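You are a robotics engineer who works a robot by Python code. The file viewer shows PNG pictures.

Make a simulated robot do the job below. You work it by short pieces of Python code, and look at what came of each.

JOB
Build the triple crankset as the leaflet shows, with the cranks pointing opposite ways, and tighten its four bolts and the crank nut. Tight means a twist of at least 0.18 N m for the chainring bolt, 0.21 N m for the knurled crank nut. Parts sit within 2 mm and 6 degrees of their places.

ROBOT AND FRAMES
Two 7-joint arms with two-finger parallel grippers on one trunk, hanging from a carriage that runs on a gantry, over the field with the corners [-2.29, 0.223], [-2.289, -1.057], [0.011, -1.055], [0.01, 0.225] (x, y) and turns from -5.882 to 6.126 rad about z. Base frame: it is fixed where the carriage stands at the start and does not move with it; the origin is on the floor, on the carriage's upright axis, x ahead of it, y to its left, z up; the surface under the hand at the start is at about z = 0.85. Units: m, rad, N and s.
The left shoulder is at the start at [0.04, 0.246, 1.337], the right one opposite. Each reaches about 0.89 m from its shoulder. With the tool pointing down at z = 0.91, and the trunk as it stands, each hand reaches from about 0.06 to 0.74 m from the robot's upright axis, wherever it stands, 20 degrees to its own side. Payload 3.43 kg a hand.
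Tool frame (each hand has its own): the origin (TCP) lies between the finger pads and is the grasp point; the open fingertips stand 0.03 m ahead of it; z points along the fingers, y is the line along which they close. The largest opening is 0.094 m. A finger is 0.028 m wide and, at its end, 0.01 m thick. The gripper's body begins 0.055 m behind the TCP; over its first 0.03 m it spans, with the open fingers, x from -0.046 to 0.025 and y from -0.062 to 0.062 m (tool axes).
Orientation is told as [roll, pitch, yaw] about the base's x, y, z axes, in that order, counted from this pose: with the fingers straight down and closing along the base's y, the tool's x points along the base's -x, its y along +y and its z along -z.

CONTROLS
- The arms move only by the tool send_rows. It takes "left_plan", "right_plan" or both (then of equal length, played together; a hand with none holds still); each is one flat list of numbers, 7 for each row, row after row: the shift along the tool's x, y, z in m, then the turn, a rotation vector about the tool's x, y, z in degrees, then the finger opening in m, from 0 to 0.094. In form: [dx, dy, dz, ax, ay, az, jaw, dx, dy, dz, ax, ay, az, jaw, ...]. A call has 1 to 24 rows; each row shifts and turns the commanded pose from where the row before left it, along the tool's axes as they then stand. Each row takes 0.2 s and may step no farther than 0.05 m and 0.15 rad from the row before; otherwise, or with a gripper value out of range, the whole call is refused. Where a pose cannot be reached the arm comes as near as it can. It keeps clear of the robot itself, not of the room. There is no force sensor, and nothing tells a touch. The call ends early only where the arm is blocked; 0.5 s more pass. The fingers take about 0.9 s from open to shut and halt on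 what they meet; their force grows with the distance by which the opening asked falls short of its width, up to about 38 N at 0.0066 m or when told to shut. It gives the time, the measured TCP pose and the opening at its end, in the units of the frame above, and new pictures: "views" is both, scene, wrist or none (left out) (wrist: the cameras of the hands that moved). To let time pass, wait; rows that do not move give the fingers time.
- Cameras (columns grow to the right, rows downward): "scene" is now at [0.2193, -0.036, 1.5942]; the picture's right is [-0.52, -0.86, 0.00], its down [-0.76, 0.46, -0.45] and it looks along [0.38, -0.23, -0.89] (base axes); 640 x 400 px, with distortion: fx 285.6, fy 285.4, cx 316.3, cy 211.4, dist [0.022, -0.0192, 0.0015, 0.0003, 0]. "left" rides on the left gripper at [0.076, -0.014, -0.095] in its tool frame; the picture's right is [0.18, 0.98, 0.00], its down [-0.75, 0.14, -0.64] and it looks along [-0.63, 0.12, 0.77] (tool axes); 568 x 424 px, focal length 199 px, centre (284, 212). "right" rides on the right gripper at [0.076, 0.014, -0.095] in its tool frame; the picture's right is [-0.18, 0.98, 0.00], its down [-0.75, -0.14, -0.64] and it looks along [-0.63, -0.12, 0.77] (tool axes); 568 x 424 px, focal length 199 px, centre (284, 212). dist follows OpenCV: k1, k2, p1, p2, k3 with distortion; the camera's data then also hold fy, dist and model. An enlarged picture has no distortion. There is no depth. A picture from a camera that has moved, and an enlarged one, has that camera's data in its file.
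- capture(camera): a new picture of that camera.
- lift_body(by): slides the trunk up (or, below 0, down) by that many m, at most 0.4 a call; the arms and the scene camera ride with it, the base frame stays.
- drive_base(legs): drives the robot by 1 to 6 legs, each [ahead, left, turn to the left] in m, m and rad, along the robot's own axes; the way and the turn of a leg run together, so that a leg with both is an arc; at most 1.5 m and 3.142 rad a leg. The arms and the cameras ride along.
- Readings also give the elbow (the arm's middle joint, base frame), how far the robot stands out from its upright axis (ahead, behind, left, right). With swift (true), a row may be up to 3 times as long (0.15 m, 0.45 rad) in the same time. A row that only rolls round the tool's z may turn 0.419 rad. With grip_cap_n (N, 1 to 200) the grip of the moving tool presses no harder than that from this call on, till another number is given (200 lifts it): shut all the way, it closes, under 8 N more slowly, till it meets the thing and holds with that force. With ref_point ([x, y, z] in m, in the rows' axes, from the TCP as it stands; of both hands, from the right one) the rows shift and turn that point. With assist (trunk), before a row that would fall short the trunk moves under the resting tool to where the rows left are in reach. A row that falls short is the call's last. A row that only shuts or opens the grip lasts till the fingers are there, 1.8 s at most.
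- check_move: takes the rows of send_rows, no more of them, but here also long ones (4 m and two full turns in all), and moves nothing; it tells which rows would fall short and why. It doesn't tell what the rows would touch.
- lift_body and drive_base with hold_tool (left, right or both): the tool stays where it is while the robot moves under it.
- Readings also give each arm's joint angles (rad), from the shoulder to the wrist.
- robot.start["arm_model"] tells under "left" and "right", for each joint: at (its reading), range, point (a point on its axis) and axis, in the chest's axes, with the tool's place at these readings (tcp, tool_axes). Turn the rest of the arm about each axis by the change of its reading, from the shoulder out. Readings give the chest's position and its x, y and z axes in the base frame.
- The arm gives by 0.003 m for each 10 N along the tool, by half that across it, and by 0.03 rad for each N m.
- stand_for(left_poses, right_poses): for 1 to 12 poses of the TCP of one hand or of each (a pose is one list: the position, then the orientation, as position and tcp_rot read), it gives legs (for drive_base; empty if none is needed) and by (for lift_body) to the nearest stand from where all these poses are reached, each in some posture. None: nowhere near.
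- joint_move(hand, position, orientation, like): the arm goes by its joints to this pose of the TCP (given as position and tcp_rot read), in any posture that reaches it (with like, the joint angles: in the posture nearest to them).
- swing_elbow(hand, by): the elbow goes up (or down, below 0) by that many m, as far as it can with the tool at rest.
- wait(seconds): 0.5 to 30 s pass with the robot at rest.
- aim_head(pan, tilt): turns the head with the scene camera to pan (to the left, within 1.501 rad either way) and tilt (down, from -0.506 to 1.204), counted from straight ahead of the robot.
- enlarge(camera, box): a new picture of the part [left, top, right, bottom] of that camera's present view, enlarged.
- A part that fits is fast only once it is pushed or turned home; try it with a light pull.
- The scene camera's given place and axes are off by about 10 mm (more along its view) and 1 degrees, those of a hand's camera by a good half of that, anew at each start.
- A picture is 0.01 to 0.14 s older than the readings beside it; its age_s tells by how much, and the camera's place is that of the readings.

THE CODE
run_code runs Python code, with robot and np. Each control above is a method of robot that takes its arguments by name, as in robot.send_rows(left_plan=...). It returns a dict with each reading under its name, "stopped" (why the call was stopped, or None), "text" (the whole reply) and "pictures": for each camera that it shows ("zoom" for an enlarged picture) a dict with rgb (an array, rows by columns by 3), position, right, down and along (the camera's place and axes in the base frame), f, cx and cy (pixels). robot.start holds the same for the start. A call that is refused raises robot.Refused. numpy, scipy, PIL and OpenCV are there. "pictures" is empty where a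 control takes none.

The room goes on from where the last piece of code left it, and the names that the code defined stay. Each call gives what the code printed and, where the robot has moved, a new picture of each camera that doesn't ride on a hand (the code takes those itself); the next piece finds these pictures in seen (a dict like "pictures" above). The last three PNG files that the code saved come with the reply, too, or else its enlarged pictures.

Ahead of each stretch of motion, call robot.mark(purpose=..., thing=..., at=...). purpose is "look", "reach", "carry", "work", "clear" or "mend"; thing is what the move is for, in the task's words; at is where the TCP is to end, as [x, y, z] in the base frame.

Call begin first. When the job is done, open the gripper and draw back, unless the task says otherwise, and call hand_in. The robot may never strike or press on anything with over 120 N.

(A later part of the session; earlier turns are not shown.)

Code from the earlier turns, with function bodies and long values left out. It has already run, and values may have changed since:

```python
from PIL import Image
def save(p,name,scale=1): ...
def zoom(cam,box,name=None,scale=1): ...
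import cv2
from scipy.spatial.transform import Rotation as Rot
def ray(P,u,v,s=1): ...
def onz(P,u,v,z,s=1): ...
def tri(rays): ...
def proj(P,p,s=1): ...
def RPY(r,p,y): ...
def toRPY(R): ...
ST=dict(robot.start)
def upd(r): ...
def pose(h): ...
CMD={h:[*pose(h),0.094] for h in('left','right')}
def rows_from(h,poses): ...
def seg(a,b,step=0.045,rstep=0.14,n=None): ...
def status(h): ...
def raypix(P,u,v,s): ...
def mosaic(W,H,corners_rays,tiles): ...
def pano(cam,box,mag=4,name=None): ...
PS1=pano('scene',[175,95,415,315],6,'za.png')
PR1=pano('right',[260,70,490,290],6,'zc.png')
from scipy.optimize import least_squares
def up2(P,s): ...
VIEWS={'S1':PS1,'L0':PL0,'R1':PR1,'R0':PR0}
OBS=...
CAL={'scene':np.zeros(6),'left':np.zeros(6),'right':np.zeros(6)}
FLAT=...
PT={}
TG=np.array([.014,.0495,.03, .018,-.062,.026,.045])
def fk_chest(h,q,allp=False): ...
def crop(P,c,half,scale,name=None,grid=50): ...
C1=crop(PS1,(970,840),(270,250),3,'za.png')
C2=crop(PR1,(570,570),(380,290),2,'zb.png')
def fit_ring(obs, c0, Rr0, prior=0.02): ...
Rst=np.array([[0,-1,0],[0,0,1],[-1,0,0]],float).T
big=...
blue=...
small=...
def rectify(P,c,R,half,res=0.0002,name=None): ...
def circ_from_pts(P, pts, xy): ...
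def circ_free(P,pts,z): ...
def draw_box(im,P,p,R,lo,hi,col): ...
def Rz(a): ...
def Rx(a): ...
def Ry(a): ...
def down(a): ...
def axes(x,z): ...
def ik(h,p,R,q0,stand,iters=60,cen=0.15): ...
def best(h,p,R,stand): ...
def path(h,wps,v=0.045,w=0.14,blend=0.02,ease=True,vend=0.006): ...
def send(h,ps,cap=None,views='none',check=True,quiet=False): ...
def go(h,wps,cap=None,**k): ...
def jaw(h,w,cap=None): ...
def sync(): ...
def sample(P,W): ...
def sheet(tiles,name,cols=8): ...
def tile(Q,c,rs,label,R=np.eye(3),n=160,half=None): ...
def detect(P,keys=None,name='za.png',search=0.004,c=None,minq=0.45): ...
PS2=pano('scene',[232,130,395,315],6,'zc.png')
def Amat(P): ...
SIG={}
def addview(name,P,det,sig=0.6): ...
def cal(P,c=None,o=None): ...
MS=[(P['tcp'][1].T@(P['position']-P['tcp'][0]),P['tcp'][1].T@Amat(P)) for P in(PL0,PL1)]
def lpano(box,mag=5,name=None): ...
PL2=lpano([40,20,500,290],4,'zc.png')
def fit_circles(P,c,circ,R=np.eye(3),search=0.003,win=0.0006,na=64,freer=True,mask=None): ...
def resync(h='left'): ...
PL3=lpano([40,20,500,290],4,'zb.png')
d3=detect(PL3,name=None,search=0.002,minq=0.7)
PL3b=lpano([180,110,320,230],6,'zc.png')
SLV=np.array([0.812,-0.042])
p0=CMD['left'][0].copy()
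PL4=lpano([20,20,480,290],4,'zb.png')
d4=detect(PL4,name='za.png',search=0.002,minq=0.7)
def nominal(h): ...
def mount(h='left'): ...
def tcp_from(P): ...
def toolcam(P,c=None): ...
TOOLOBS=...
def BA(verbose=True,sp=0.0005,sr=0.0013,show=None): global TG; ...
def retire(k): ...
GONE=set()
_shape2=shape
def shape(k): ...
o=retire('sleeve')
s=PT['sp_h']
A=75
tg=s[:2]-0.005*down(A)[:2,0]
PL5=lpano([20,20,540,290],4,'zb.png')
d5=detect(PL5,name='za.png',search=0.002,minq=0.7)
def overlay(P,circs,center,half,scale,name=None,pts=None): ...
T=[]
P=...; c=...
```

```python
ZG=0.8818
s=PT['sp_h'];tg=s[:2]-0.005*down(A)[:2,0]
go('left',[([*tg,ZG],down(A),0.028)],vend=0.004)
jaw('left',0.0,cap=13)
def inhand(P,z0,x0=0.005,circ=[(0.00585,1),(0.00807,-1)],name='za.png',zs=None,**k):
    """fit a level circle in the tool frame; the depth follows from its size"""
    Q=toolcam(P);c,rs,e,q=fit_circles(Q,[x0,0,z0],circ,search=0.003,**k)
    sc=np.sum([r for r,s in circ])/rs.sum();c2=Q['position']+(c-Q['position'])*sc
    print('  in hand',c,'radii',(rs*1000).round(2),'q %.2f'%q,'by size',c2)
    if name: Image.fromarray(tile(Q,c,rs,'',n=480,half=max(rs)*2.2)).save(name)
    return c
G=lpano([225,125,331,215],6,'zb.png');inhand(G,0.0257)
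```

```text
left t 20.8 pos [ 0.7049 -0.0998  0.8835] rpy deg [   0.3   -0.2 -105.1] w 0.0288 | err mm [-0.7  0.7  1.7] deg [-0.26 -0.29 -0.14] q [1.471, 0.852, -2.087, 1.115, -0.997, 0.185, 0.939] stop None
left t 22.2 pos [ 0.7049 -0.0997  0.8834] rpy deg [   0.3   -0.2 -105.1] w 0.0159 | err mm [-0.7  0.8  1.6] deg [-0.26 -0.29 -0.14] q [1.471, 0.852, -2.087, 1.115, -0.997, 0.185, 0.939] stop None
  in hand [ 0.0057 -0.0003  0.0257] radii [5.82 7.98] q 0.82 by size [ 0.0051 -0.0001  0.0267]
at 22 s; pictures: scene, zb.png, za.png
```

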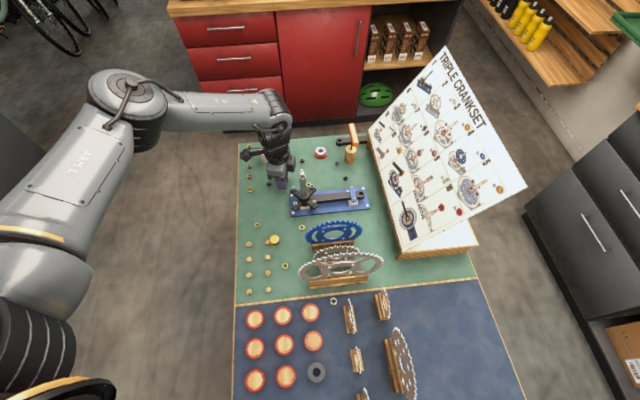

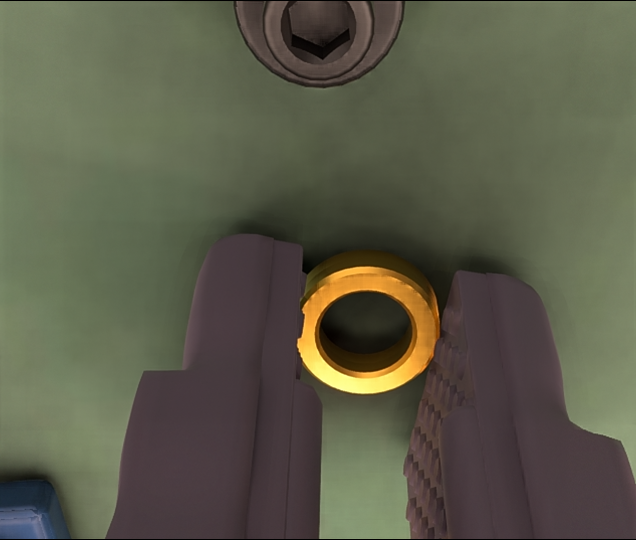

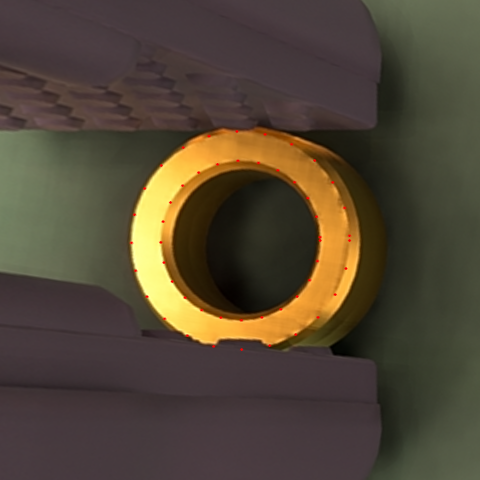

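```python
def xy_for(c,a,x0=0.005): return np.array(c[:2])-x0*down(a)[:2,0]
PARK={'sp_h':np.array([0.755,-0.068]),'sp_e':np.array([0.755,-0.114]),'sp_b':np.array([0.543,-0.328]),'sp_a':np.array([0.543,-0.283])}
t2=xy_for(PARK['sp_h'],A);p0=CMD['left'][0].copy()
robot.mark(purpose='carry',thing='spacer',at=[*t2.tolist(),ZG])
go('left',[([p0[0],p0[1],0.915],down(A),0),([*t2,0.915],down(A),0),([*t2,ZG],down(A),0)],blend=0.012,vend=0.004)
G=lpano([225,125,331,215],6,'zb.png');inhand(G,0.0267,name=None)
assert ST['left_width']>0.014
robot.mark(purpose='clear',thing='spacer',at=[*t2.tolist(),0.92])
jaw('left',0.028)
o=retire('sp_h');PT['sp_h']=np.r_[PARK['sp_h'],PT[o][2]];FLAT[1].append('sp_h')
A=45;tg=xy_for(PT['sp_e'],A)
robot.mark(purpose='reach',thing='spacer',at=[*tg.tolist(),ZG])
go('left',[([*t2,0.935],down(72),0.028),([tg[0]+0.008,tg[1]+0.002,0.94],down(A),0.028),([*tg,0.905],down(A),0.028)],blend=0.015)
PL6=lpano([40,20,520,290],4,'zc.png');d6=detect(PL6,name='za.png',search=0.002,minq=0.65)
```

```text
left t 23.9 pos [ 0.7517 -0.073   0.8819] rpy deg [   0.3   -0.2 -105.1] w 0.0159 | err mm [-2.  -0.2  0.1] deg [-0.26 -0.29 -0.14] q [1.433, 0.813, -2.1, 0.881, -0.998, 0.304, 0.787] stop None
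  in hand [ 0.0051 -0.0001  0.0267] radii [5.87 8.04] q 0.88 by size [ 0.0051 -0.0001  0.0267]
left t 24.4 pos [ 0.7517 -0.0732  0.8819] rpy deg [   0.3   -0.2 -105.1] w 0.0275 | err mm [-2.  -0.4  0.1] deg [-0.26 -0.29 -0.14] q [1.433, 0.812, -2.1, 0.881, -0.998, 0.304, 0.787] stop None
left t 26.6 pos [ 0.6882 -0.1827  0.905 ] rpy deg [  -0.1    0.  -135. ] w 0.0275 | err mm [-0.5  0.7  0. ] deg [ 0.04  0.04 -0.05] q [1.546, 0.634, -2.196, 1.009, -1.0, 0.305, 0.555] stop None
post1 [1.3 0.9] [3.19 4.95] q0.74 | post2 [1.2 0.9] [3.08 5.04] q0.71 | pb2 [1.4 1. ] [4.79] q0.66 | cupA [1.4 0.9] [ 9.21 16.5 ] q0.78 | sp_e [1.  0.8] [5.81 8.04] q0.90 |
at 27 s; pictures: scene, zb.png, zc.png, za.png
```

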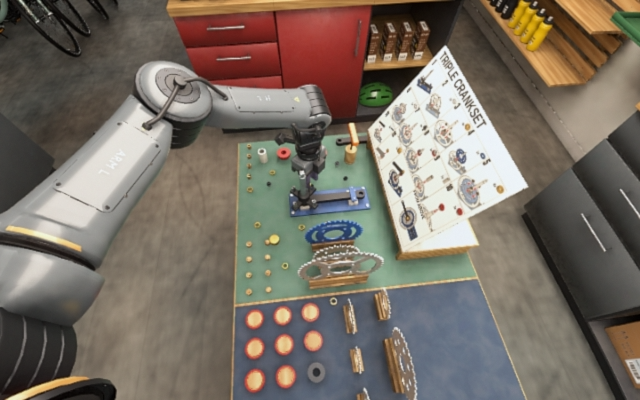

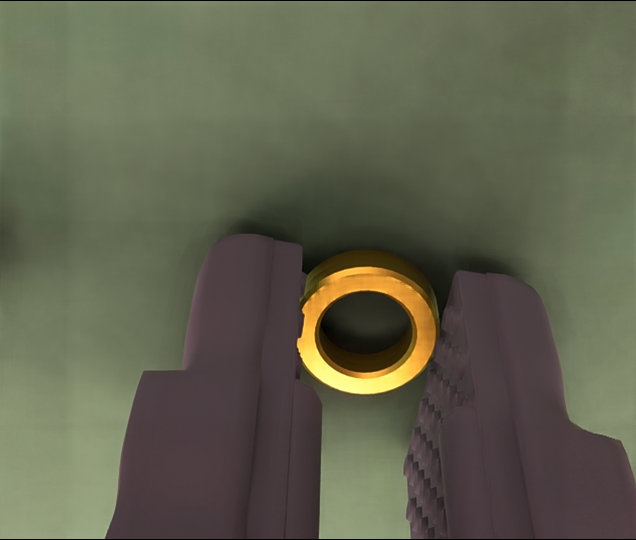

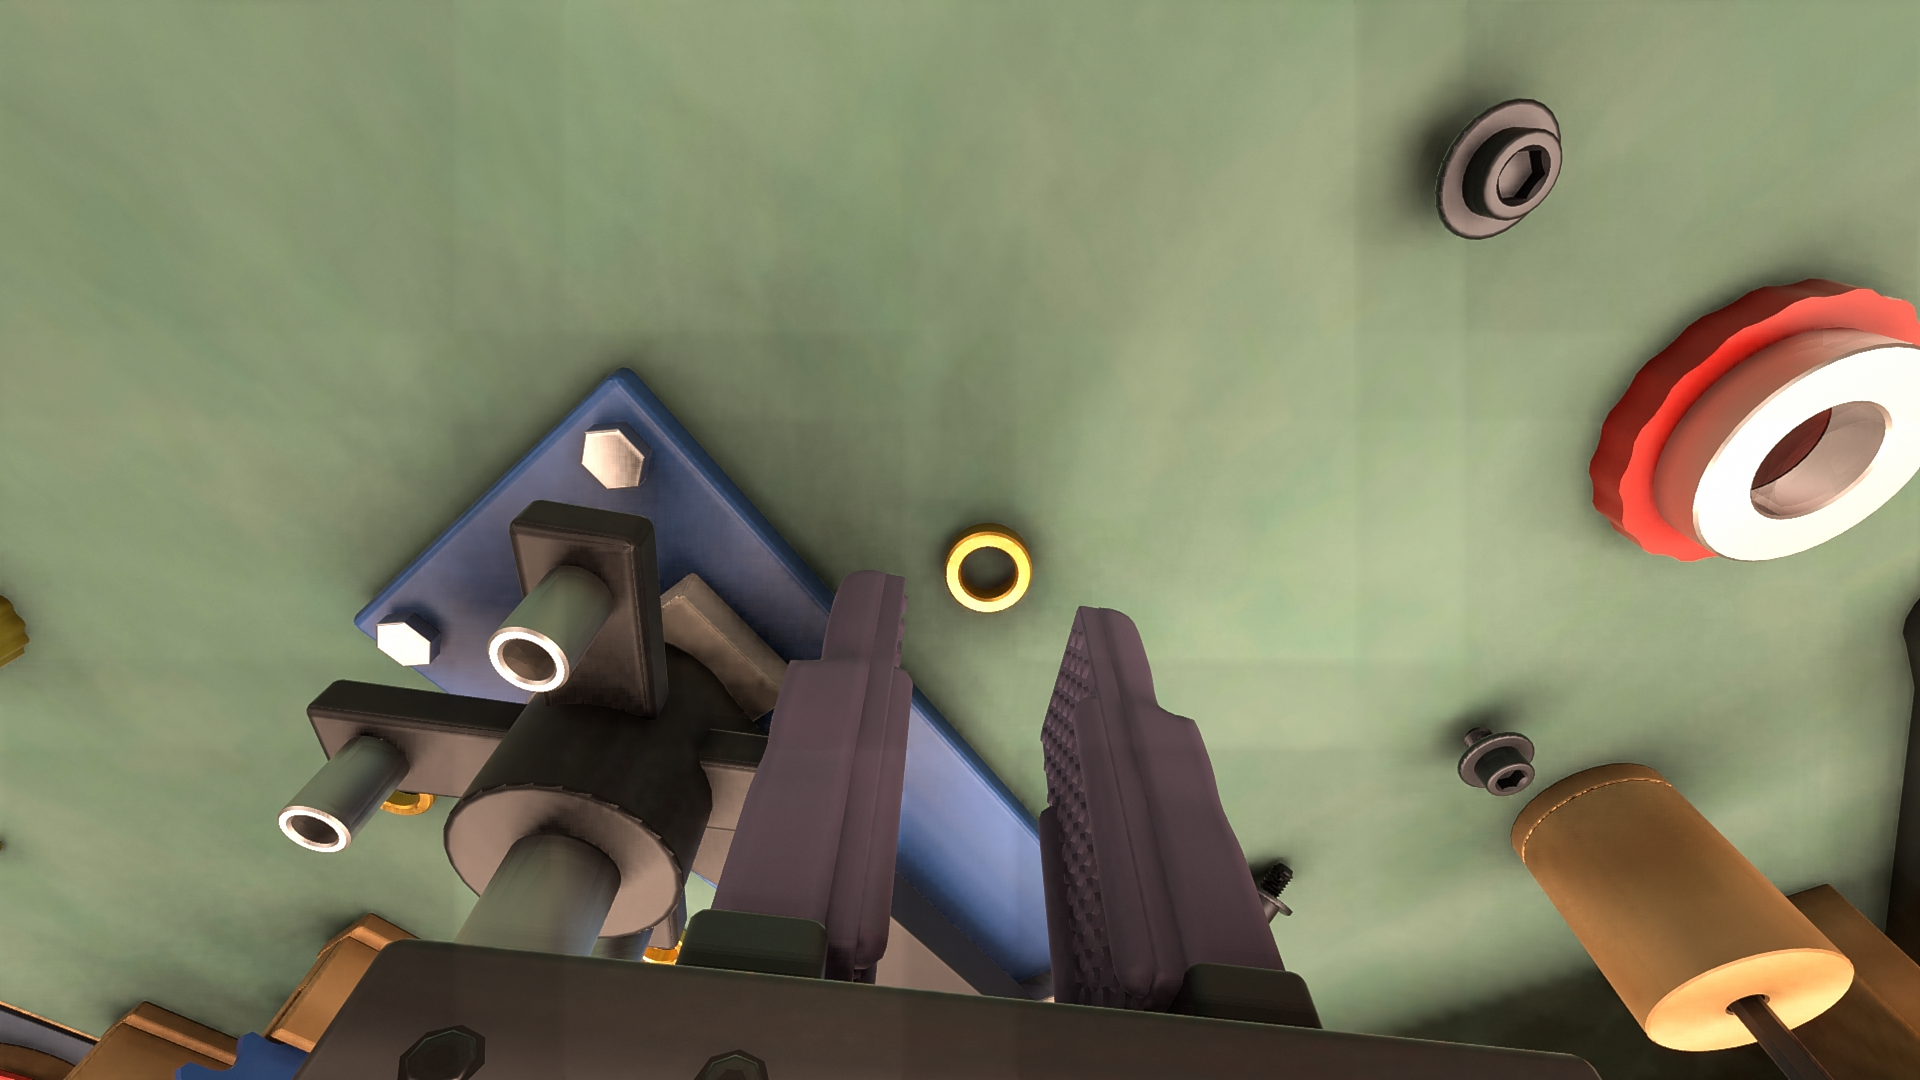

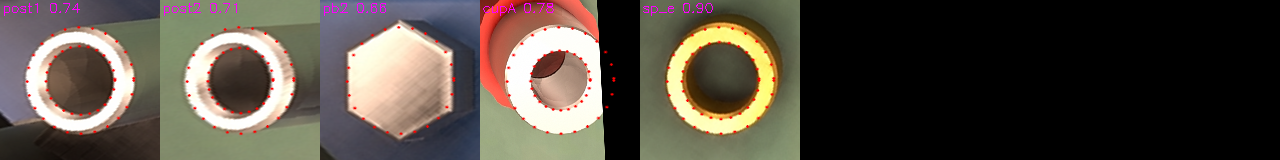

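```python
def locate(P,det,sp=0.0007,sr=0.0015,skip=()):
    ks=[k for k in det if k not in skip and (len(OBS.get(k,{}))>1)];X=np.array([PT[k] for k in ks]);uv=np.array([det[k] for k in ks])
    if ks:
        sg=np.array([max(0.8,0.00008*P['f']/np.linalg.norm(x-P['position'])) for x in X])[:,None]
        s=least_squares(lambda o:np.r_[((proj(cal(P,None,o),X)-uv)/sg).ravel(),o/np.repeat([sp,sr],3)],np.zeros(6),loss='soft_l1',x_scale=0.001);P['off']=s.x
    if P['cam']=='scene': print('  scene off',(P['off']*1000).round(1));return
    Q=cal(P);T=toolcam(P);R=Amat(Q)@Amat(T).T;p=Q['position']-R@T['position'];c=CMD[P['cam']]
    print('  true tcp',p,'- cmd mm',((p-c[0])*1000).round(2),'deg',np.degrees(Rot.from_matrix(R@c[1].T).as_rotvec()).round(2),'n',len(ks))
    return p,R
for P,d,c in((PL2,{k:OBS[k]['L2'] for k in OBS if 'L2' in OBS[k]},0),(PL6,d6,0)): locate(P,d)
addview('L6',PL6,d6,0.9)
p,R=locate(PL6,d6);err=p-CMD['left'][0]
go('left',[([*(tg-err[:2]),ZG],down(A),0.027)],vend=0.004)
jaw('left',0.0,cap=13)
G=lpano([225,125,331,215],6,'zb.png');inhand(G,0.0267,name=None)
assert 0.014<ST['left_width']<0.018
p0=CMD['left'][0].copy();t2=xy_for(PARK['sp_e'],70)
robot.mark(purpose='carry',thing='spacer',at=[*t2.tolist(),ZG])
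go('left',[([p0[0]+0.002,p0[1],0.912],down(A),0),([*t2,0.912],down(70),0),([*t2,ZG],down(70),0)],blend=0.012,vend=0.004)
G=lpano([225,125,331,215],6,'zc.png');inhand(G,0.0267,name=None)
```

```text
true tcp [ 0.6082 -0.0865  0.9649] - cmd mm [-80.53  96.91  59.85] deg [ 0.07  0.11 45.06] n 9
  true tcp [ 0.6865 -0.1843  0.9053] - cmd mm [-2.16 -0.96  0.3 ] deg [ 0.05 -0.13  0.02] n 5
  true tcp [ 0.6865 -0.1843  0.9053] - cmd mm [-2.16 -0.96  0.3 ] deg [ 0.05 -0.13  0.02] n 5
left t 28.0 pos [ 0.691  -0.184   0.8878] rpy deg [  -0.5   -0.6 -134.9] w 0.0285 | err mm [ 0.2 -1.6  6. ] deg [-0.08  0.73  0.12] q [1.499, 0.604, -2.196, 0.937, -0.977, 0.335, 0.536] stop None
left t 31.1 pos [ 0.692  -0.1847  0.8848] rpy deg [   0.2    0.2 -135.2] w 0.0 | err mm [ 1.2 -2.3  3. ] deg [-0.   -0.32 -0.16] q [1.496, 0.606, -2.194, 0.944, -0.97, 0.311, 0.536] stop None
  in hand [ 0.0076 -0.003   0.0267] radii [5.85 8.07] q 0.08 by size [ 0.0076 -0.003   0.0267]
Traceback (most recent call last):
  File "code29", line 17, in <module>
    assert 0.014<ST['left_width']<0.018
           ^^^^^^^^^^^^^^^^^^^^^^^^^^^^
AssertionError
at 31 s; pictures: scene, zb.png
```

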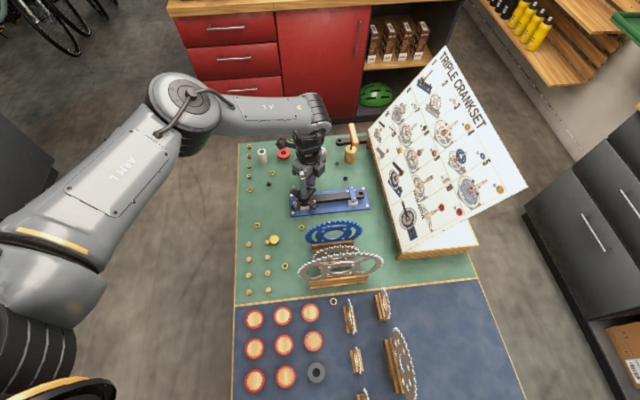

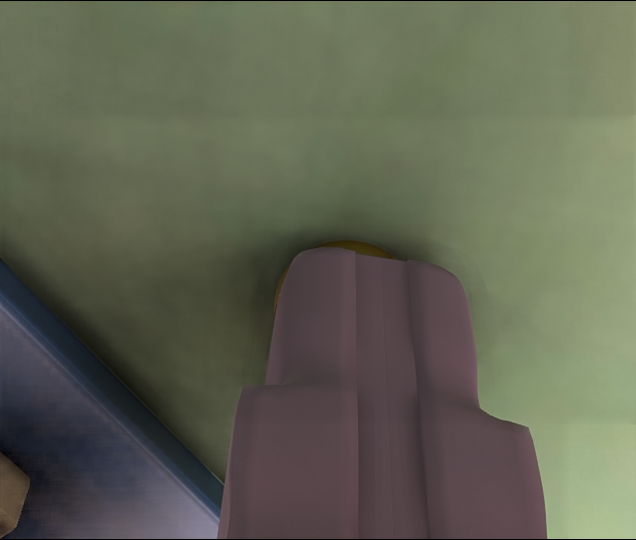

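```python
SP=np.mean([PT['post%d'%i][:2] for i in(1,2,3,4)],0);ZP=np.mean([PT['post%d'%i][2] for i in(1,2,3,4)]);ZT=0.851
Q=cal(PS1);print('plate',[onz(Q,*uv,0.8575)[:2] for uv in[(493,600),(566,720),(983,504),(902,398)]])
Q2=cal(PS2)
print('stands',[onz(Q2,*uv,ZT)[:2] for uv in[(467,956),(807,918),(483,735)]], 'stand top',tri([ray(cal(C1),463,1340),ray(Q2,465,917)]))
print('blue side',[onz(Q,*uv,ZT)[:2] for uv in[(1165,1207),(1195,1190),(1080,1085),(1285,1071),(1210,968)]])
for nm,obs,c0 in(('big',[(C1,(-1,1),(772,935)),(C1,(1,1),(1130,726)),(C1,(-1,-1),(755,1068)),(C1,(1,-1),(1083,875)),(C2,(-1,1),(947,405)),(C2,(1,1),(552,472)),(C2,(-1,-1),(833,259)),(C2,(1,-1),(481,320))],big[0]),):
    C1['off']=PS1['off'];C2['off']=PR1['off'];big=fit_ring(obs,c0,Rst)
blue=fit_ring([(C1,(-1,1),(370,405)),(C1,(1,1),(700,225)),(C1,(-1,-1),(376,562)),(C1,(1,-1),(684,391)),(C2,(1,1),(527,940)),(C2,(1,-1),(471,775))],blue[0],Rst)
small=fit_ring([(C1,(-1,1),(559,738)),(C1,(1,1),(891,550)),(C1,(-1,-1),(556,877)),(C2,(1,1),(508,637))],small[0],Rst)
def boxpts(lo,hi,d=0.004):
    ax=[np.linspace(a,b,max(2,int(np.ceil((b-a)/d))+1)) for a,b in zip(lo,hi)];G=np.stack(np.meshgrid(*ax,indexing='ij'),-1)
    m=np.zeros(G.shape[:3],bool);m[[0,-1]]=1;m[:,[0,-1]]=1;m[:,:,[0,-1]]=1;return G[m]
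def cylpts(r,z0,z1,d=0.008):
    th=np.arange(0,2*np.pi,d/r);return np.array([[r*np.cos(a),r*np.sin(a),z] for z in np.arange(z0,z1+1e-9,d) for a in th])
_t,_M=nominal('left')
FIX={'body':boxpts([-.026,-.048,-.112],[.026,.048,-.057],.005),'bump':boxpts([-.047,-.028,-.112],[-.025,.028,-.055],.005),
 'wrist':np.vstack([cylpts(.042,-.15,-.112),cylpts(.056,-.25,-.15,.012)]),'cam':_t+boxpts([-.015,-.015,-.032],[.015,.015,.001],.005)@_M.T,
 'bracket':np.vstack([np.array([.03,-.003,-.128])*(1-t)+np.array([.08,-.015,-.11])*t+boxpts([-.002,-.008,-.008],[.002,.008,.008]) for t in np.linspace(0,1,10)])}
FING=np.vstack([boxpts([-.014,0,.008],[.014,.0105,.03],.003),boxpts([-.014,0,-.05],[.014,.016,.008],.004),boxpts([-.016,0,-.07],[.016,.016,-.05])])
def handpts(w):
    f=FING+[0,w/2,0];return {**FIX,'finger':np.vstack([f,f*[1,-1,1]])}
def BOX(lo,hi,R=None,c=None):
    lo,hi=np.array(lo,float),np.array(hi,float)
    def f(X):
        if R is not None: X=(X-c)@R
        q=np.abs(X-(lo+hi)/2)-(hi-lo)/2;return np.linalg.norm(np.maximum(q,0),axis=1)+np.minimum(q.max(1),0)
    return f
def CYL(c,r,z0,z1,R=None):
    def f(X):
        X=X-(np.r_[c[:2],0] if R is None else c)
        if R is not None: X=X@R
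        q=np.stack([np.hypot(X[:,0],X[:,1])-r,np.abs(X[:,2]-(z0+z1)/2)-(z1-z0)/2],1);return np.linalg.norm(np.maximum(q,0),axis=1)+np.minimum(q.max(1),0)
    return f
OB={'table':BOX([-.5,-.57,.7],[.9,.043,ZT]),'plate':BOX([SP[0]-.039,SP[1]-.194,ZT],[SP[0]+.039,SP[1]+.044,.8585]),
 'hub':CYL(SP,.018,ZT,.911),'spindle':CYL(SP,.0085,.91,1.010),'thread':CYL(SP,.004,1.0,1.0215),'crankR':BOX([SP[0]-.014,SP[1]-.184,ZT],[SP[0]+.014,SP[1],.883]),
 'clamp':BOX([SP[0]-.026,-.316,ZT],[SP[0]+.026,-.294,.891]),'easel':BOX([.41,-.6,ZT],[.837,-.387,.927]),
 'board':BOX([.41,0,-.02],[.837,.305,0],R=np.array([[1,0,0],[0,-.5,.866],[0,.866,.5]]).T,c=np.array([0,-.389,.926])),
 'holder':CYL(PT['keyh'],.018,ZT,.906),'key':BOX([.732,-.336,.9],[.826,-.316,.976]),'cupA':CYL(PT['cupA'],.0225,ZT,.872),'cupB':CYL(PT['cupB'],.0225,ZT,.872),
 'sleeve':CYL(SLV,.013,ZT,.896),'nut':CYL(PT['nut'],.015,ZT,.864),'crankL':BOX([.841,-.492,ZT],[.869,-.29,.867])}
for a in(45,135): OB['arm%d'%a]=BOX([-.047,-.008,.882],[.047,.008,.8915],R=Rz(a),c=np.r_[SP,0])
for i in(1,2,3,4):
    OB['post%d'%i]=CYL(PT['post%d'%i],.005,.89,ZP);OB['bolt%d'%i]=CYL(PT['bolt%d'%i],.008 if i<4 else .012,ZT,.868);OB['t%d'%i]=CYL(PT['t%d'%i],.006,ZT,.865)
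    for s in 'AB': OB['p%s%d'%(s,i)]=CYL(PT['p%s%d'%(s,i)],.008,ZT,.861)
RR={'big':.099,'blue':.075,'small':.059}
for k,g in(('big',big),('blue',blue),('small',small)):
    OB[k]=CYL(g[0],RR[k],-.0035,0,R=g[1]);OB[k+'stand']=BOX([g[0][0]-.013,g[0][1]-.79*RR[k],ZT],[g[0][0]+.016,g[0][1]+.79*RR[k],ZT+.35*RR[k]+.012])
def clear(poses,skip=(),extra=None,top=4,held=None):
    out={}
    for n,(p,R,w) in enumerate(poses):
        H=handpts(held if (held is not None and w<held) else w)
        if extra is not None: H['load']=extra
        for part,X in H.items():
            W=X@R.T+p
            for k,f in OB.items():
                if k in skip or (part,k) in skip: continue
                if f(W[:1])[0]>0.25: continue
                d=f(W).min()
                if d<out.get((part,k),(9,))[0]: out[part,k]=(d,n)
    L=sorted(out.items(),key=lambda t:t[1][0])[:top]
    print('  clearance mm:',', '.join('%s/%s %.1f@%d'%(a,b,d*1000,n) for (a,b),(d,n) in L));return L[0][1][0]
NT=[('finger','table')]
clear([(np.r_[tg,ZG],down(45),.027)],NT)
for a,x0 in((45,-.003),(30,-.003),(15,0),(0,0),(30,0)): print(a,x0);clear([(np.r_[xy_for(PT['sp_e'],a,x0),ZG],down(a),.026)],NT)
for k in('sp_a','sp_b'):
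    for a in(90,110,70): print(k,a);clear([(np.r_[xy_for(PT[k],a,0.003),ZG],down(a),.026)],NT)
```

```text
plate [array([ 0.6628, -0.1165]), array([ 0.5852, -0.1175]), array([ 0.5844, -0.3547]), array([ 0.6618, -0.3543])]
stands [array([ 0.3683, -0.1506]), array([ 0.3678, -0.3008]), array([ 0.4691, -0.1685])] stand top (array([ 0.3756, -0.1514,  0.887 ]), [0.0003, 0.0003])
blue side [array([ 0.2535, -0.2312]), array([ 0.2526, -0.2463]), array([ 0.3147, -0.2299]), array([ 0.2735, -0.3102]), array([ 0.3281, -0.3099])]
[ 0.3774 -0.2252  0.9563] [-0.2302  0.168  -0.0624] [ 2.1 -0.9 -1.9  1.9 -1.3  1.   0.9 -0.5  1.7  0.9 -1.1  0.3 -0.4 -0.1 -1.1  0.5 -0.4  0.3 -0.1]
[ 0.4774 -0.225   0.9315] [-0.092  -0.0643  0.136 ] [-0.2  0.2  0.1 -0.4 -0.7  0.3  0.8 -0.4 -0.4 -0.3  0.4 -0.1 -0.2 -0.1  0.2]
[ 0.4265 -0.2249  0.9168] [-0.3684  0.4195 -0.5272] [ 0.   0.5  0.4  3.4 -0.4  0.  -1.5  4.3 -0.6  0.7 -0.9]
  clearance mm: finger/plate -0.9@0, body/spindle 6.3@0, finger/arm135 7.5@0, finger/post4 10.6@0
45 -0.003
  clearance mm: finger/plate 5.1@0, body/spindle 10.0@0, finger/arm135 15.5@0, body/thread 15.7@0
30 -0.003
  clearance mm: finger/plate 8.3@0, bump/spindle 15.5@0, body/spindle 18.2@0, finger/arm135 19.3@0
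15 0
  clearance mm: bump/spindle 8.1@0, finger/plate 9.9@0, bump/thread 14.1@0, wrist/thread 18.4@0
0 0
  clearance mm: bump/spindle 13.1@0, finger/plate 15.5@0, finger/arm135 16.5@0, wrist/thread 18.2@0
30 0
  clearance mm: finger/plate 5.7@0, bump/spindle 15.0@0, body/spindle 15.2@0, finger/arm135 16.4@0
sp_a 90
  clearance mm: finger/arm135 10.3@0, finger/plate 15.5@0, body/blue 16.9@0, finger/post2 17.3@0
sp_a 110
  clearance mm: finger/plate 11.1@0, finger/arm135 12.1@0, body/blue 14.8@0, body/spindle 14.9@0
sp_a 70
  clearance mm: body/blue 9.9@0, finger/plate 13.2@0, finger/arm135 14.4@0, finger/post2 18.3@0
sp_b 90
  clearance mm: finger/plate 13.2@0, body/blue 19.1@0, finger/arm45 22.7@0, wrist/blue 25.3@0
sp_b 110
  clearance mm: finger/plate 8.8@0, cam/blue 10.3@0, body/blue 14.2@0, finger/arm45 20.0@0
sp_b 70
  clearance mm: finger/plate 10.9@0, body/blue 12.1@0, finger/bluestand 21.6@0, bump/blue 23.6@0
at 31 s; pictures: none, as the robot has not moved
```

```python
A=40;tg=xy_for(PT['sp_e'],A,-0.002)-err[:2]
robot.mark(purpose='mend',thing='spacer',at=[*tg.tolist(),ZG])
p0=CMD['left'][0].copy()
send('left',[(np.r_[p0[:2],0.889],down(45),0.0),(np.r_[(p0[:2]+tg)/2,0.894],down(43),0.013),(np.r_[tg,0.894],down(A),0.026),(np.r_[tg,0.894],down(A),0.026)])
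P=lpano([40,20,520,290],4,'zc.png');d=detect(P,name='za.png',search=0.003,minq=0.6);p,R=locate(P,d,skip=['sp_e'])
```

```text
left t 32.0 pos [ 0.6955 -0.1781  0.8932] rpy deg [   0.3    0.1 -140. ] w 0.0258 | err mm [-0.4 -0.5 -0.8] deg [-0.15 -0.27  0.03] q [1.525, 0.628, -2.213, 0.974, -0.972, 0.318, 0.456] stop None
post1 [3.  0.4] [3.1  4.96] q0.82 | post2 [2.8 0.3] [3.52 4.56] q0.84 | pb1 [2.8 0.2] [4.77] q0.64 | pb2 [2.6 0.3] [4.77] q0.64 | sp_e [1.8 0.5] [5.77 8.01] q0.98 | 
  true tcp [ 0.6934 -0.1784  0.8939] - cmd mm [-2.53 -0.77 -0.12] deg [-0.09 -0.45  0.15] n 4
at 32 s; pictures: scene, zc.png, za.png
```

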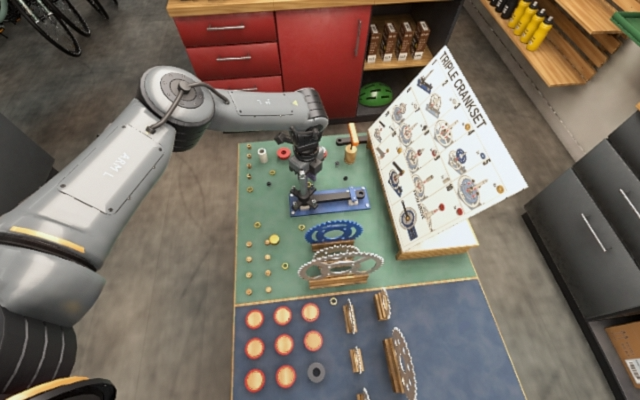

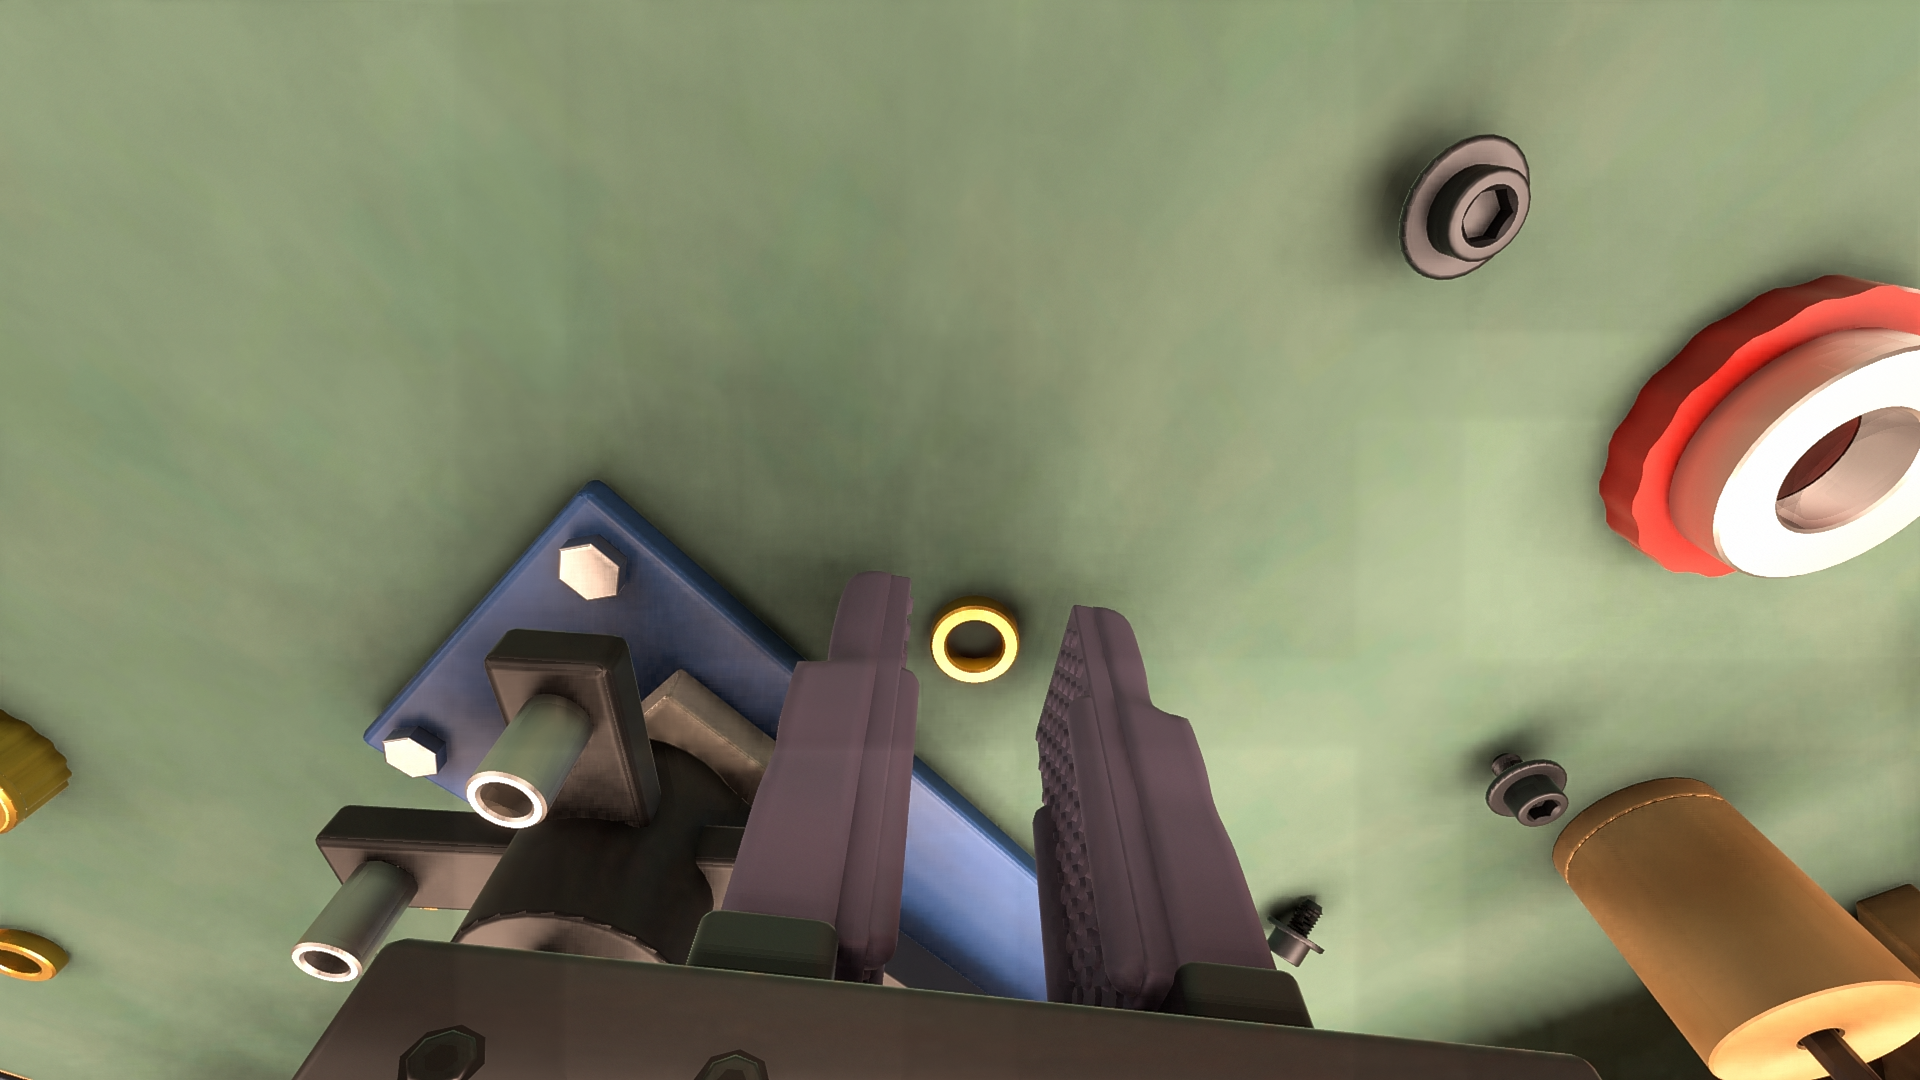

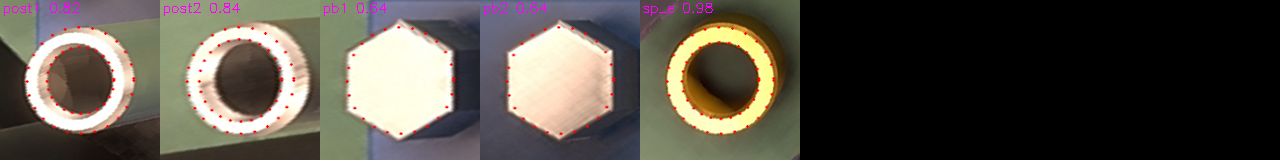

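```python
def adopt(p,R=None,h='left'):
    CMD[h][0]=np.array(p)
    if R is not None: CMD[h][1]=R
adopt(p)
se=onz(cal(P),*d['sp_e'],PT['sp_e'][2]);print(se)
tg=xy_for(se,A,-0.002)
ps=path('left',[([*tg,ZG],down(A),0.026)],vend=0.004);clear(ps,NT)
robot.mark(purpose='reach',thing='spacer',at=[*tg.tolist(),ZG])
send('left',ps)
assert pose('left')[0][2]<ZG+0.0025
jaw('left',0.0,cap=13)
G=lpano([225,125,331,215],6,'zb.png');ch=inhand(G,0.0267,x0=-0.002,name=None)
assert 0.014<ST['left_width']<0.018
p0=CMD['left'][0].copy();t2=xy_for(PARK['sp_e'],65,ch[0])
robot.mark(purpose='carry',thing='spacer',at=[*t2.tolist(),ZG])
ps=path('left',[([p0[0]+0.002,p0[1],0.912],down(A),0),([*t2,0.912],down(65),0),([*t2,ZG],down(65),0)],blend=0.012,vend=0.004);clear(ps,NT,held=.017)
send('left',ps)
G=lpano([225,125,331,215],6,'zc.png');inhand(G,0.0267,x0=-0.002,name=None)
```

```text
[ 0.6915 -0.1798  0.8561]
  clearance mm: finger/plate 4.5@2, body/spindle 10.1@2, body/thread 14.8@0, finger/arm135 15.2@2
left t 33.0 pos [ 0.6948 -0.178   0.8829] rpy deg [   0.3    0.1 -139.9] w 0.0258 | err mm [1.8 0.5 1.1] deg [-0.15 -0.27  0.14] q [1.497, 0.614, -2.21, 0.948, -0.955, 0.318, 0.456] stop None
left t 34.4 pos [ 0.6948 -0.1781  0.8831] rpy deg [   0.3    0.1 -139.9] w 0.0158 | err mm [1.8 0.4 1.3] deg [-0.15 -0.27  0.14] q [1.497, 0.614, -2.21, 0.949, -0.955, 0.318, 0.456] stop None
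  in hand [-0.0019 -0.0002  0.0267] radii [5.86 8.06] q 0.76 by size [-0.0019 -0.0002  0.0268]
  clearance mm: body/spindle 11.1@0, finger/plate 11.6@0, finger/cupB 12.6@8, body/thread 15.6@0
left t 36.7 pos [ 0.758  -0.1125  0.8819] rpy deg [   0.    -0.1 -115.2] w 0.0158 | err mm [ 2.2 -0.2  0.1] deg [-0.05  0.02 -0.22] q [1.414, 0.66, -2.15, 0.689, -1.005, 0.414, 0.618] stop None
  in hand [-0.002  -0.0002  0.0267] radii [5.85 8.04] q 0.77 by size [-0.0021 -0.0002  0.027 ]
at 37 s; pictures: scene, zb.png, zc.png
```

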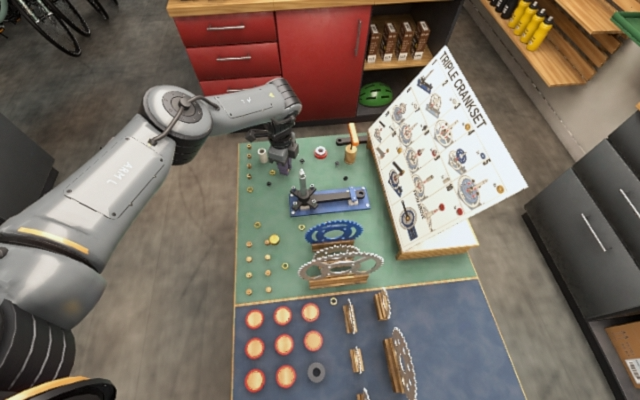

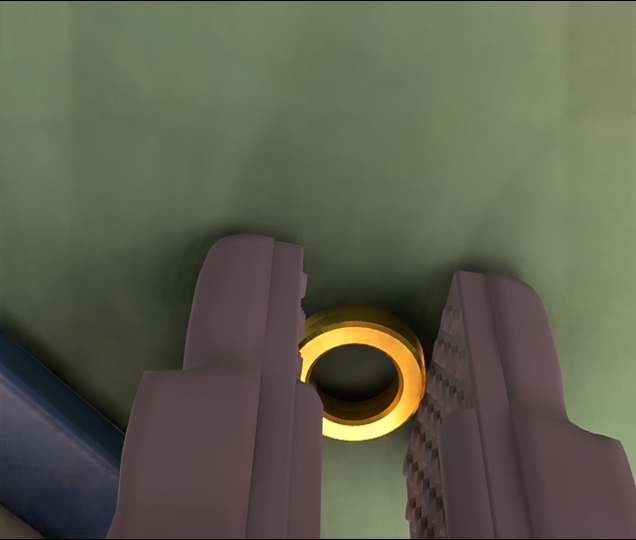

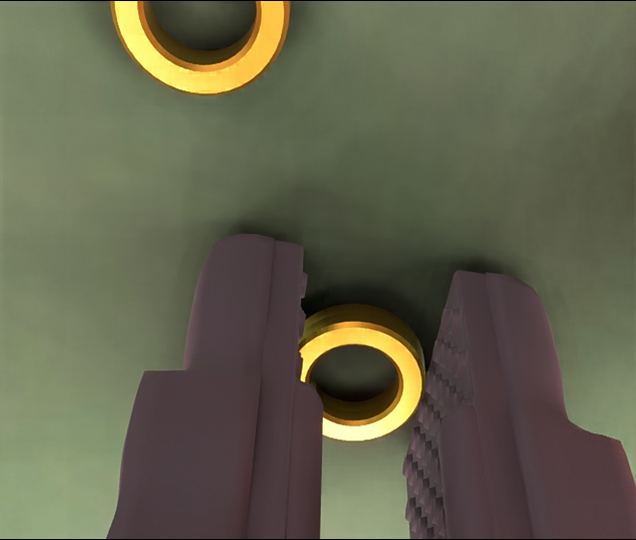

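```python
def parked(k,xy):
    o=retire(k);PT[k]=np.r_[xy,PT[o][2]];FLAT[1].append(k)
def gosafe(wps,mind=0.004,skip=NT,held=None,extra=None,cap=None,**k):
    ps=path('left',wps,**k);dense=[]
    for a,b in zip([tuple(CMD['left'])]+ps,ps): dense+=seg(a,b,n=2)
    d=clear(dense,skip,extra,held=held)
    assert d>mind,'too close'
    return send('left',ps,cap)
NV=[7]
def look(skip=(),box=[40,20,520,290],name='zc.png',add=True,minq=0.62,search=0.003,mag=4):
    P=lpano(box,mag,name);d=detect(P,name='za.png',search=search,minq=minq);p,R=locate(P,d,skip=skip)
    if add and len(d)>2: addview('L%d'%NV[0],P,{k:v for k,v in d.items() if k not in skip},1.0);NV[0]+=1
    return P,d,p,R
robot.mark(purpose='clear',thing='spacer',at=[*t2.tolist(),0.94])
jaw('left',0.027);parked('sp_e',PARK['sp_e'])
A=90;tg=xy_for(PT['sp_a'],A,0.002)
robot.mark(purpose='reach',thing='spacer',at=[*tg.tolist(),ZG])
gosafe([([*t2,0.945],down(68),.027),([0.68,-0.08,0.955],down(80),.027),([0.57,-0.08,0.955],down(A),.027),([*tg,0.945],down(A),.027),([*tg,0.902],down(A),.027)],blend=0.02)
P,d,p,R=look()
```

```text
left t 37.4 pos [ 0.758  -0.1124  0.8819] rpy deg [   0.    -0.1 -115.2] w 0.0264 | err mm [ 2.2 -0.1  0.1] deg [-0.05  0.02 -0.22] q [1.414, 0.66, -2.15, 0.691, -1.005, 0.412, 0.618] stop None
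  clearance mm: finger/arm135 10.0@23, finger/cupB 12.8@0, body/spindle 15.4@16, finger/post2 15.7@15
left t 40.3 pos [ 0.5485 -0.1465  0.9026] rpy deg [  0.4   0.1 -90.2] w 0.0264 | err mm [2.9 0.7 0.6] deg [ 0.06 -0.4  -0.24] q [1.445, 0.887, -1.93, 1.648, -1.122, -0.117, 1.614] stop None
sp_a [0.8 1.2] [5.79 8.03] q0.87 | sp_b [0.7 1.3] [5.78 8.03] q0.77 | sp_f [1.5 1.2] [5.45 8.33] q0.72 | post1 [-0.1  1.6] [3.04 5.01] q0.63 | post2 [0.7 1.3] [3.55 4.61] q0.98 | pb1 [0.6 1.3] [4.76] q0.69 | pb2 [0.4 1.3] [4.78] q0.62 | 
  true tcp [ 0.5476 -0.1472  0.903 ] - cmd mm [1.92 0.02 0.96] deg [ 0.06 -0.28 -0.18] n 7
at 40 s; pictures: scene, zc.png, za.png
```

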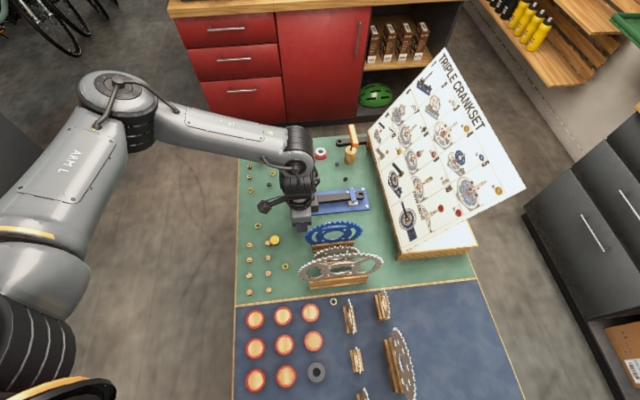

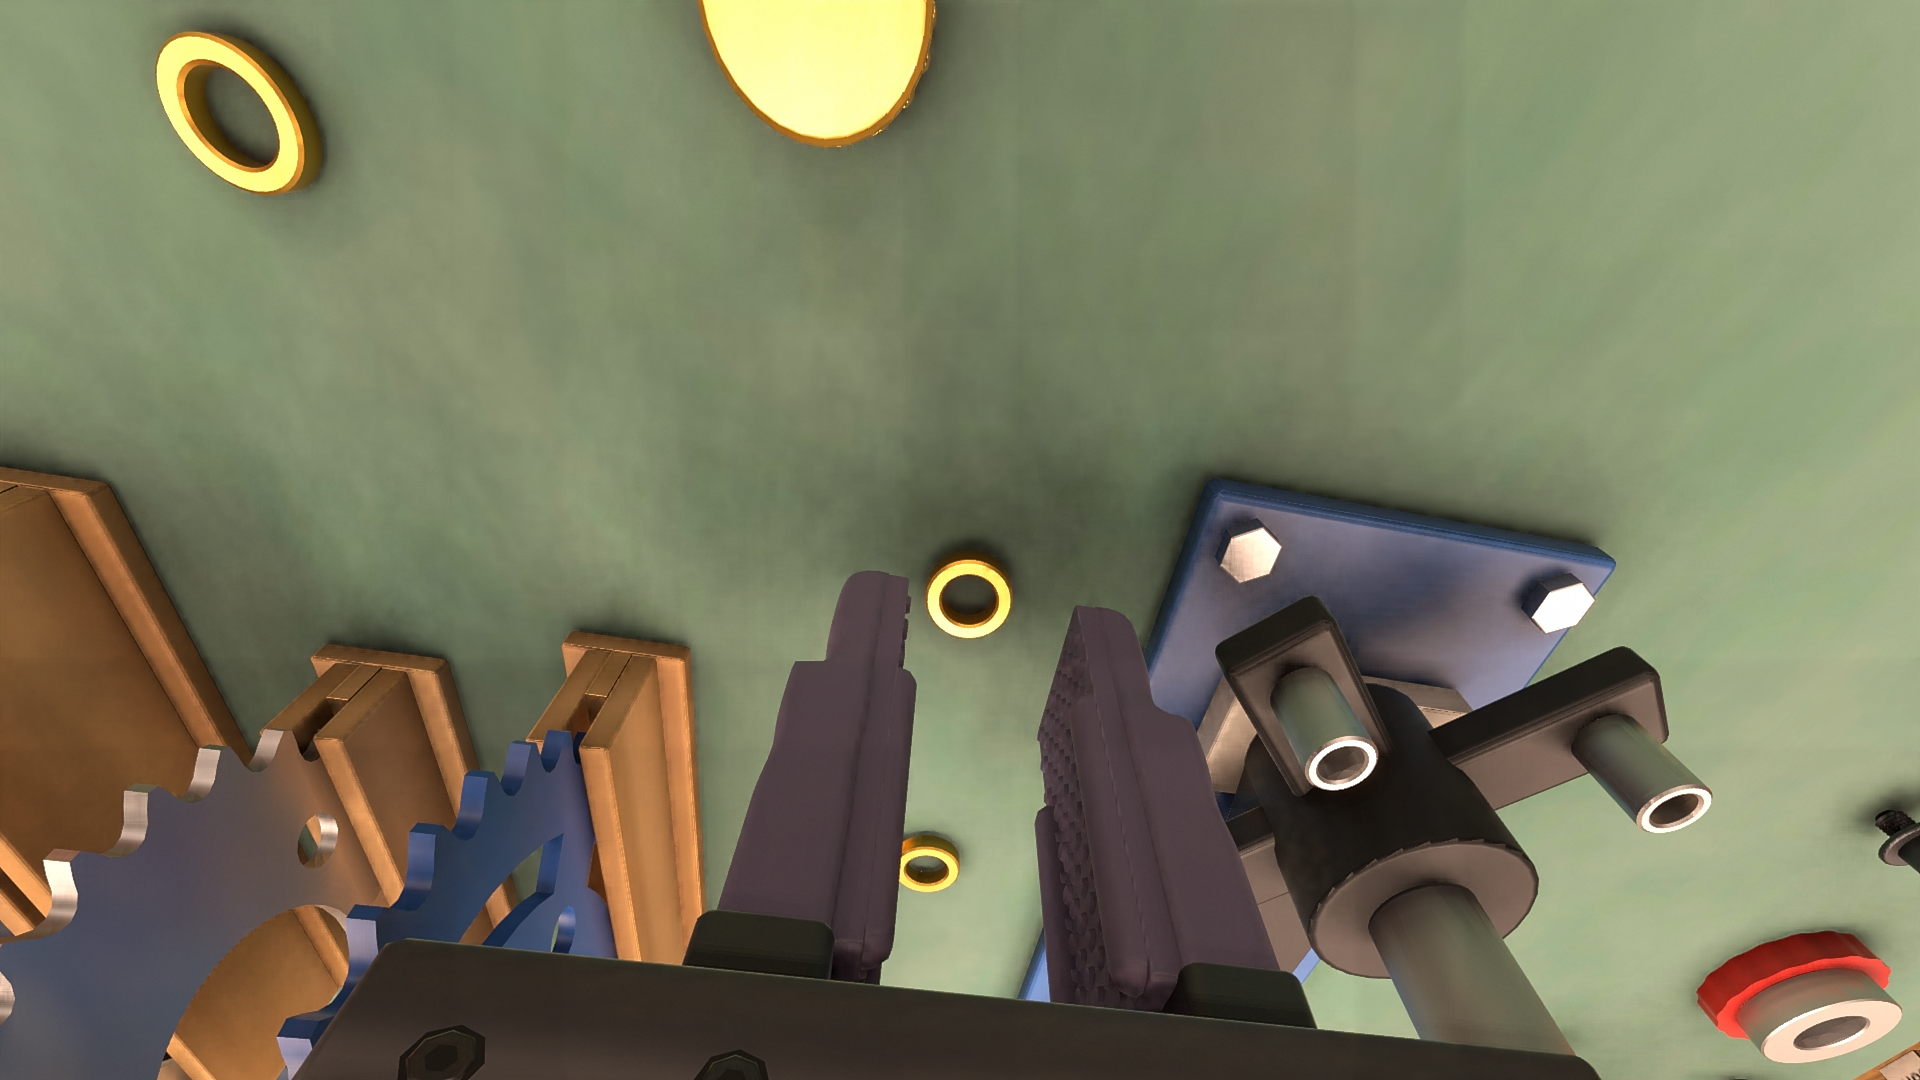

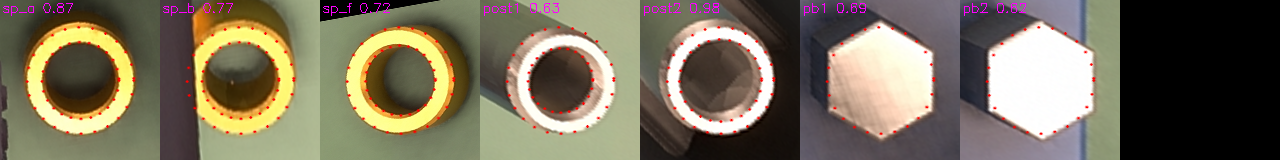

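```python
_shape3=shape
def shape(k):
    if k in GONE: return None
    if k.startswith('post'): return [(0.00353,1),(0.00458,-1)]
    if k.startswith('sp_'): return [(0.00583,1),(0.00805,-1)]
    if k.startswith('pb'): return [(0.00478,-1)]
    return _shape3(k)
def pick_spacer(k,P,d,p,A,x0,skip=NT):
    adopt(p);s=onz(cal(P),*d[k],PT[k][2]);tg=xy_for(s,A,x0)
    gosafe([([*tg,ZG-0.0003],down(A),CMD['left'][2])],vend=0.004,skip=skip,mind=0.003)
    assert pose('left')[0][2]<ZG+0.0035
    jaw('left',0.0,cap=13)
    G=lpano([225,125,331,215],6,'zb.png');ch=inhand(G,0.0267,x0=x0,name=None)
    assert 0.014<ST['left_width']<0.018
    return ch
def park_spacer(k,A,ch):
    p0=CMD['left'][0].copy();t2=xy_for(PARK[k],A,ch[0])
    robot.mark(purpose='carry',thing='spacer',at=[*t2.tolist(),ZG])
    gosafe([([p0[0],p0[1],0.905],down(A),0),([*t2,0.905],down(A),0),([*t2,ZG],down(A),0)],blend=0.012,vend=0.004,held=.017)
    assert ST['left_width']>0.014
    robot.mark(purpose='clear',thing='spacer',at=[*t2.tolist(),0.905])
    jaw('left',0.027);parked(k,PARK[k]);return t2
ch=pick_spacer('sp_a',P,d,p,A,0.002)
PARK['sp_a']=np.array([0.543,-0.326]);PARK['sp_b']=np.array([0.543,-0.282])
t2=park_spacer('sp_a',A,ch)
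tg=xy_for(PT['sp_b'],A,0.002)
robot.mark(purpose='reach',thing='spacer',at=[*tg.tolist(),ZG])
gosafe([([*t2,0.907],down(A),.027),([*tg,0.907],down(A),.027),([*tg,0.898],down(A),.027)],blend=0.012)
P,d,p,R=look()
```

```text
clearance mm: finger/arm135 8.3@0, finger/plate 14.4@1, finger/post2 15.4@0, body/blue 16.8@5
left t 41.2 pos [ 0.5454 -0.1466  0.8804] rpy deg [  0.4   0.1 -90.2] w 0.0264 | err mm [-0.2  0.8 -1.1] deg [ 0.06 -0.4  -0.24] q [1.422, 0.862, -1.969, 1.618, -1.065, -0.124, 1.607] stop None
left t 42.5 pos [ 0.5454 -0.1464  0.8804] rpy deg [  0.4   0.1 -90.2] w 0.0164 | err mm [-0.2  1.  -1.1] deg [ 0.06 -0.4  -0.24] q [1.422, 0.862, -1.969, 1.618, -1.065, -0.126, 1.607] stop None
  in hand [0.     0.0001 0.0267] radii [5.96 8.17] q 0.82 by size [ 0.0011 -0.0001  0.025 ]
  clearance mm: body/blue 14.0@17, finger/arm135 14.8@0, finger/arm45 16.3@4, bump/easel 17.1@17
left t 44.6 pos [ 0.5418 -0.3241  0.8806] rpy deg [  0.4   0.2 -90.2] w 0.0162 | err mm [-1.2  1.9 -1.2] deg [ 0.17 -0.4  -0.24] q [1.401, 0.312, -1.95, 0.937, -1.127, 0.11, 1.546] stop None
left t 45.5 pos [ 0.5419 -0.324   0.8805] rpy deg [  0.4   0.2 -90.2] w 0.027 | err mm [-1.1  2.  -1.3] deg [ 0.17 -0.4  -0.24] q [1.401, 0.312, -1.95, 0.937, -1.127, 0.11, 1.546] stop None
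  clearance mm: body/blue 14.1@0, finger/plate 15.9@11, finger/arm45 21.6@11, bump/easel 23.4@0
left t 47.1 pos [ 0.5487 -0.2236  0.8978] rpy deg [  0.4   0.2 -90.2] w 0.027 | err mm [ 0.7  1.3 -0.2] deg [ 0.17 -0.4  -0.24] q [1.471, 0.665, -1.948, 1.429, -1.127, -0.023, 1.639] stop None
sp_b [0.1 0.1] [5.77 7.98] q0.90 | post3 [-0.6  0.1] [3.52 4.53] q0.91 | post4 [-1.3  0.2] [3.5  4.52] q0.91 | 
  true tcp [ 0.5477 -0.2233  0.8978] - cmd mm [-0.32  1.66 -0.22] deg [ 0.07 -0.31 -0.2 ] n 3
at 47 s; pictures: scene, zb.png, zc.png, za.png
```

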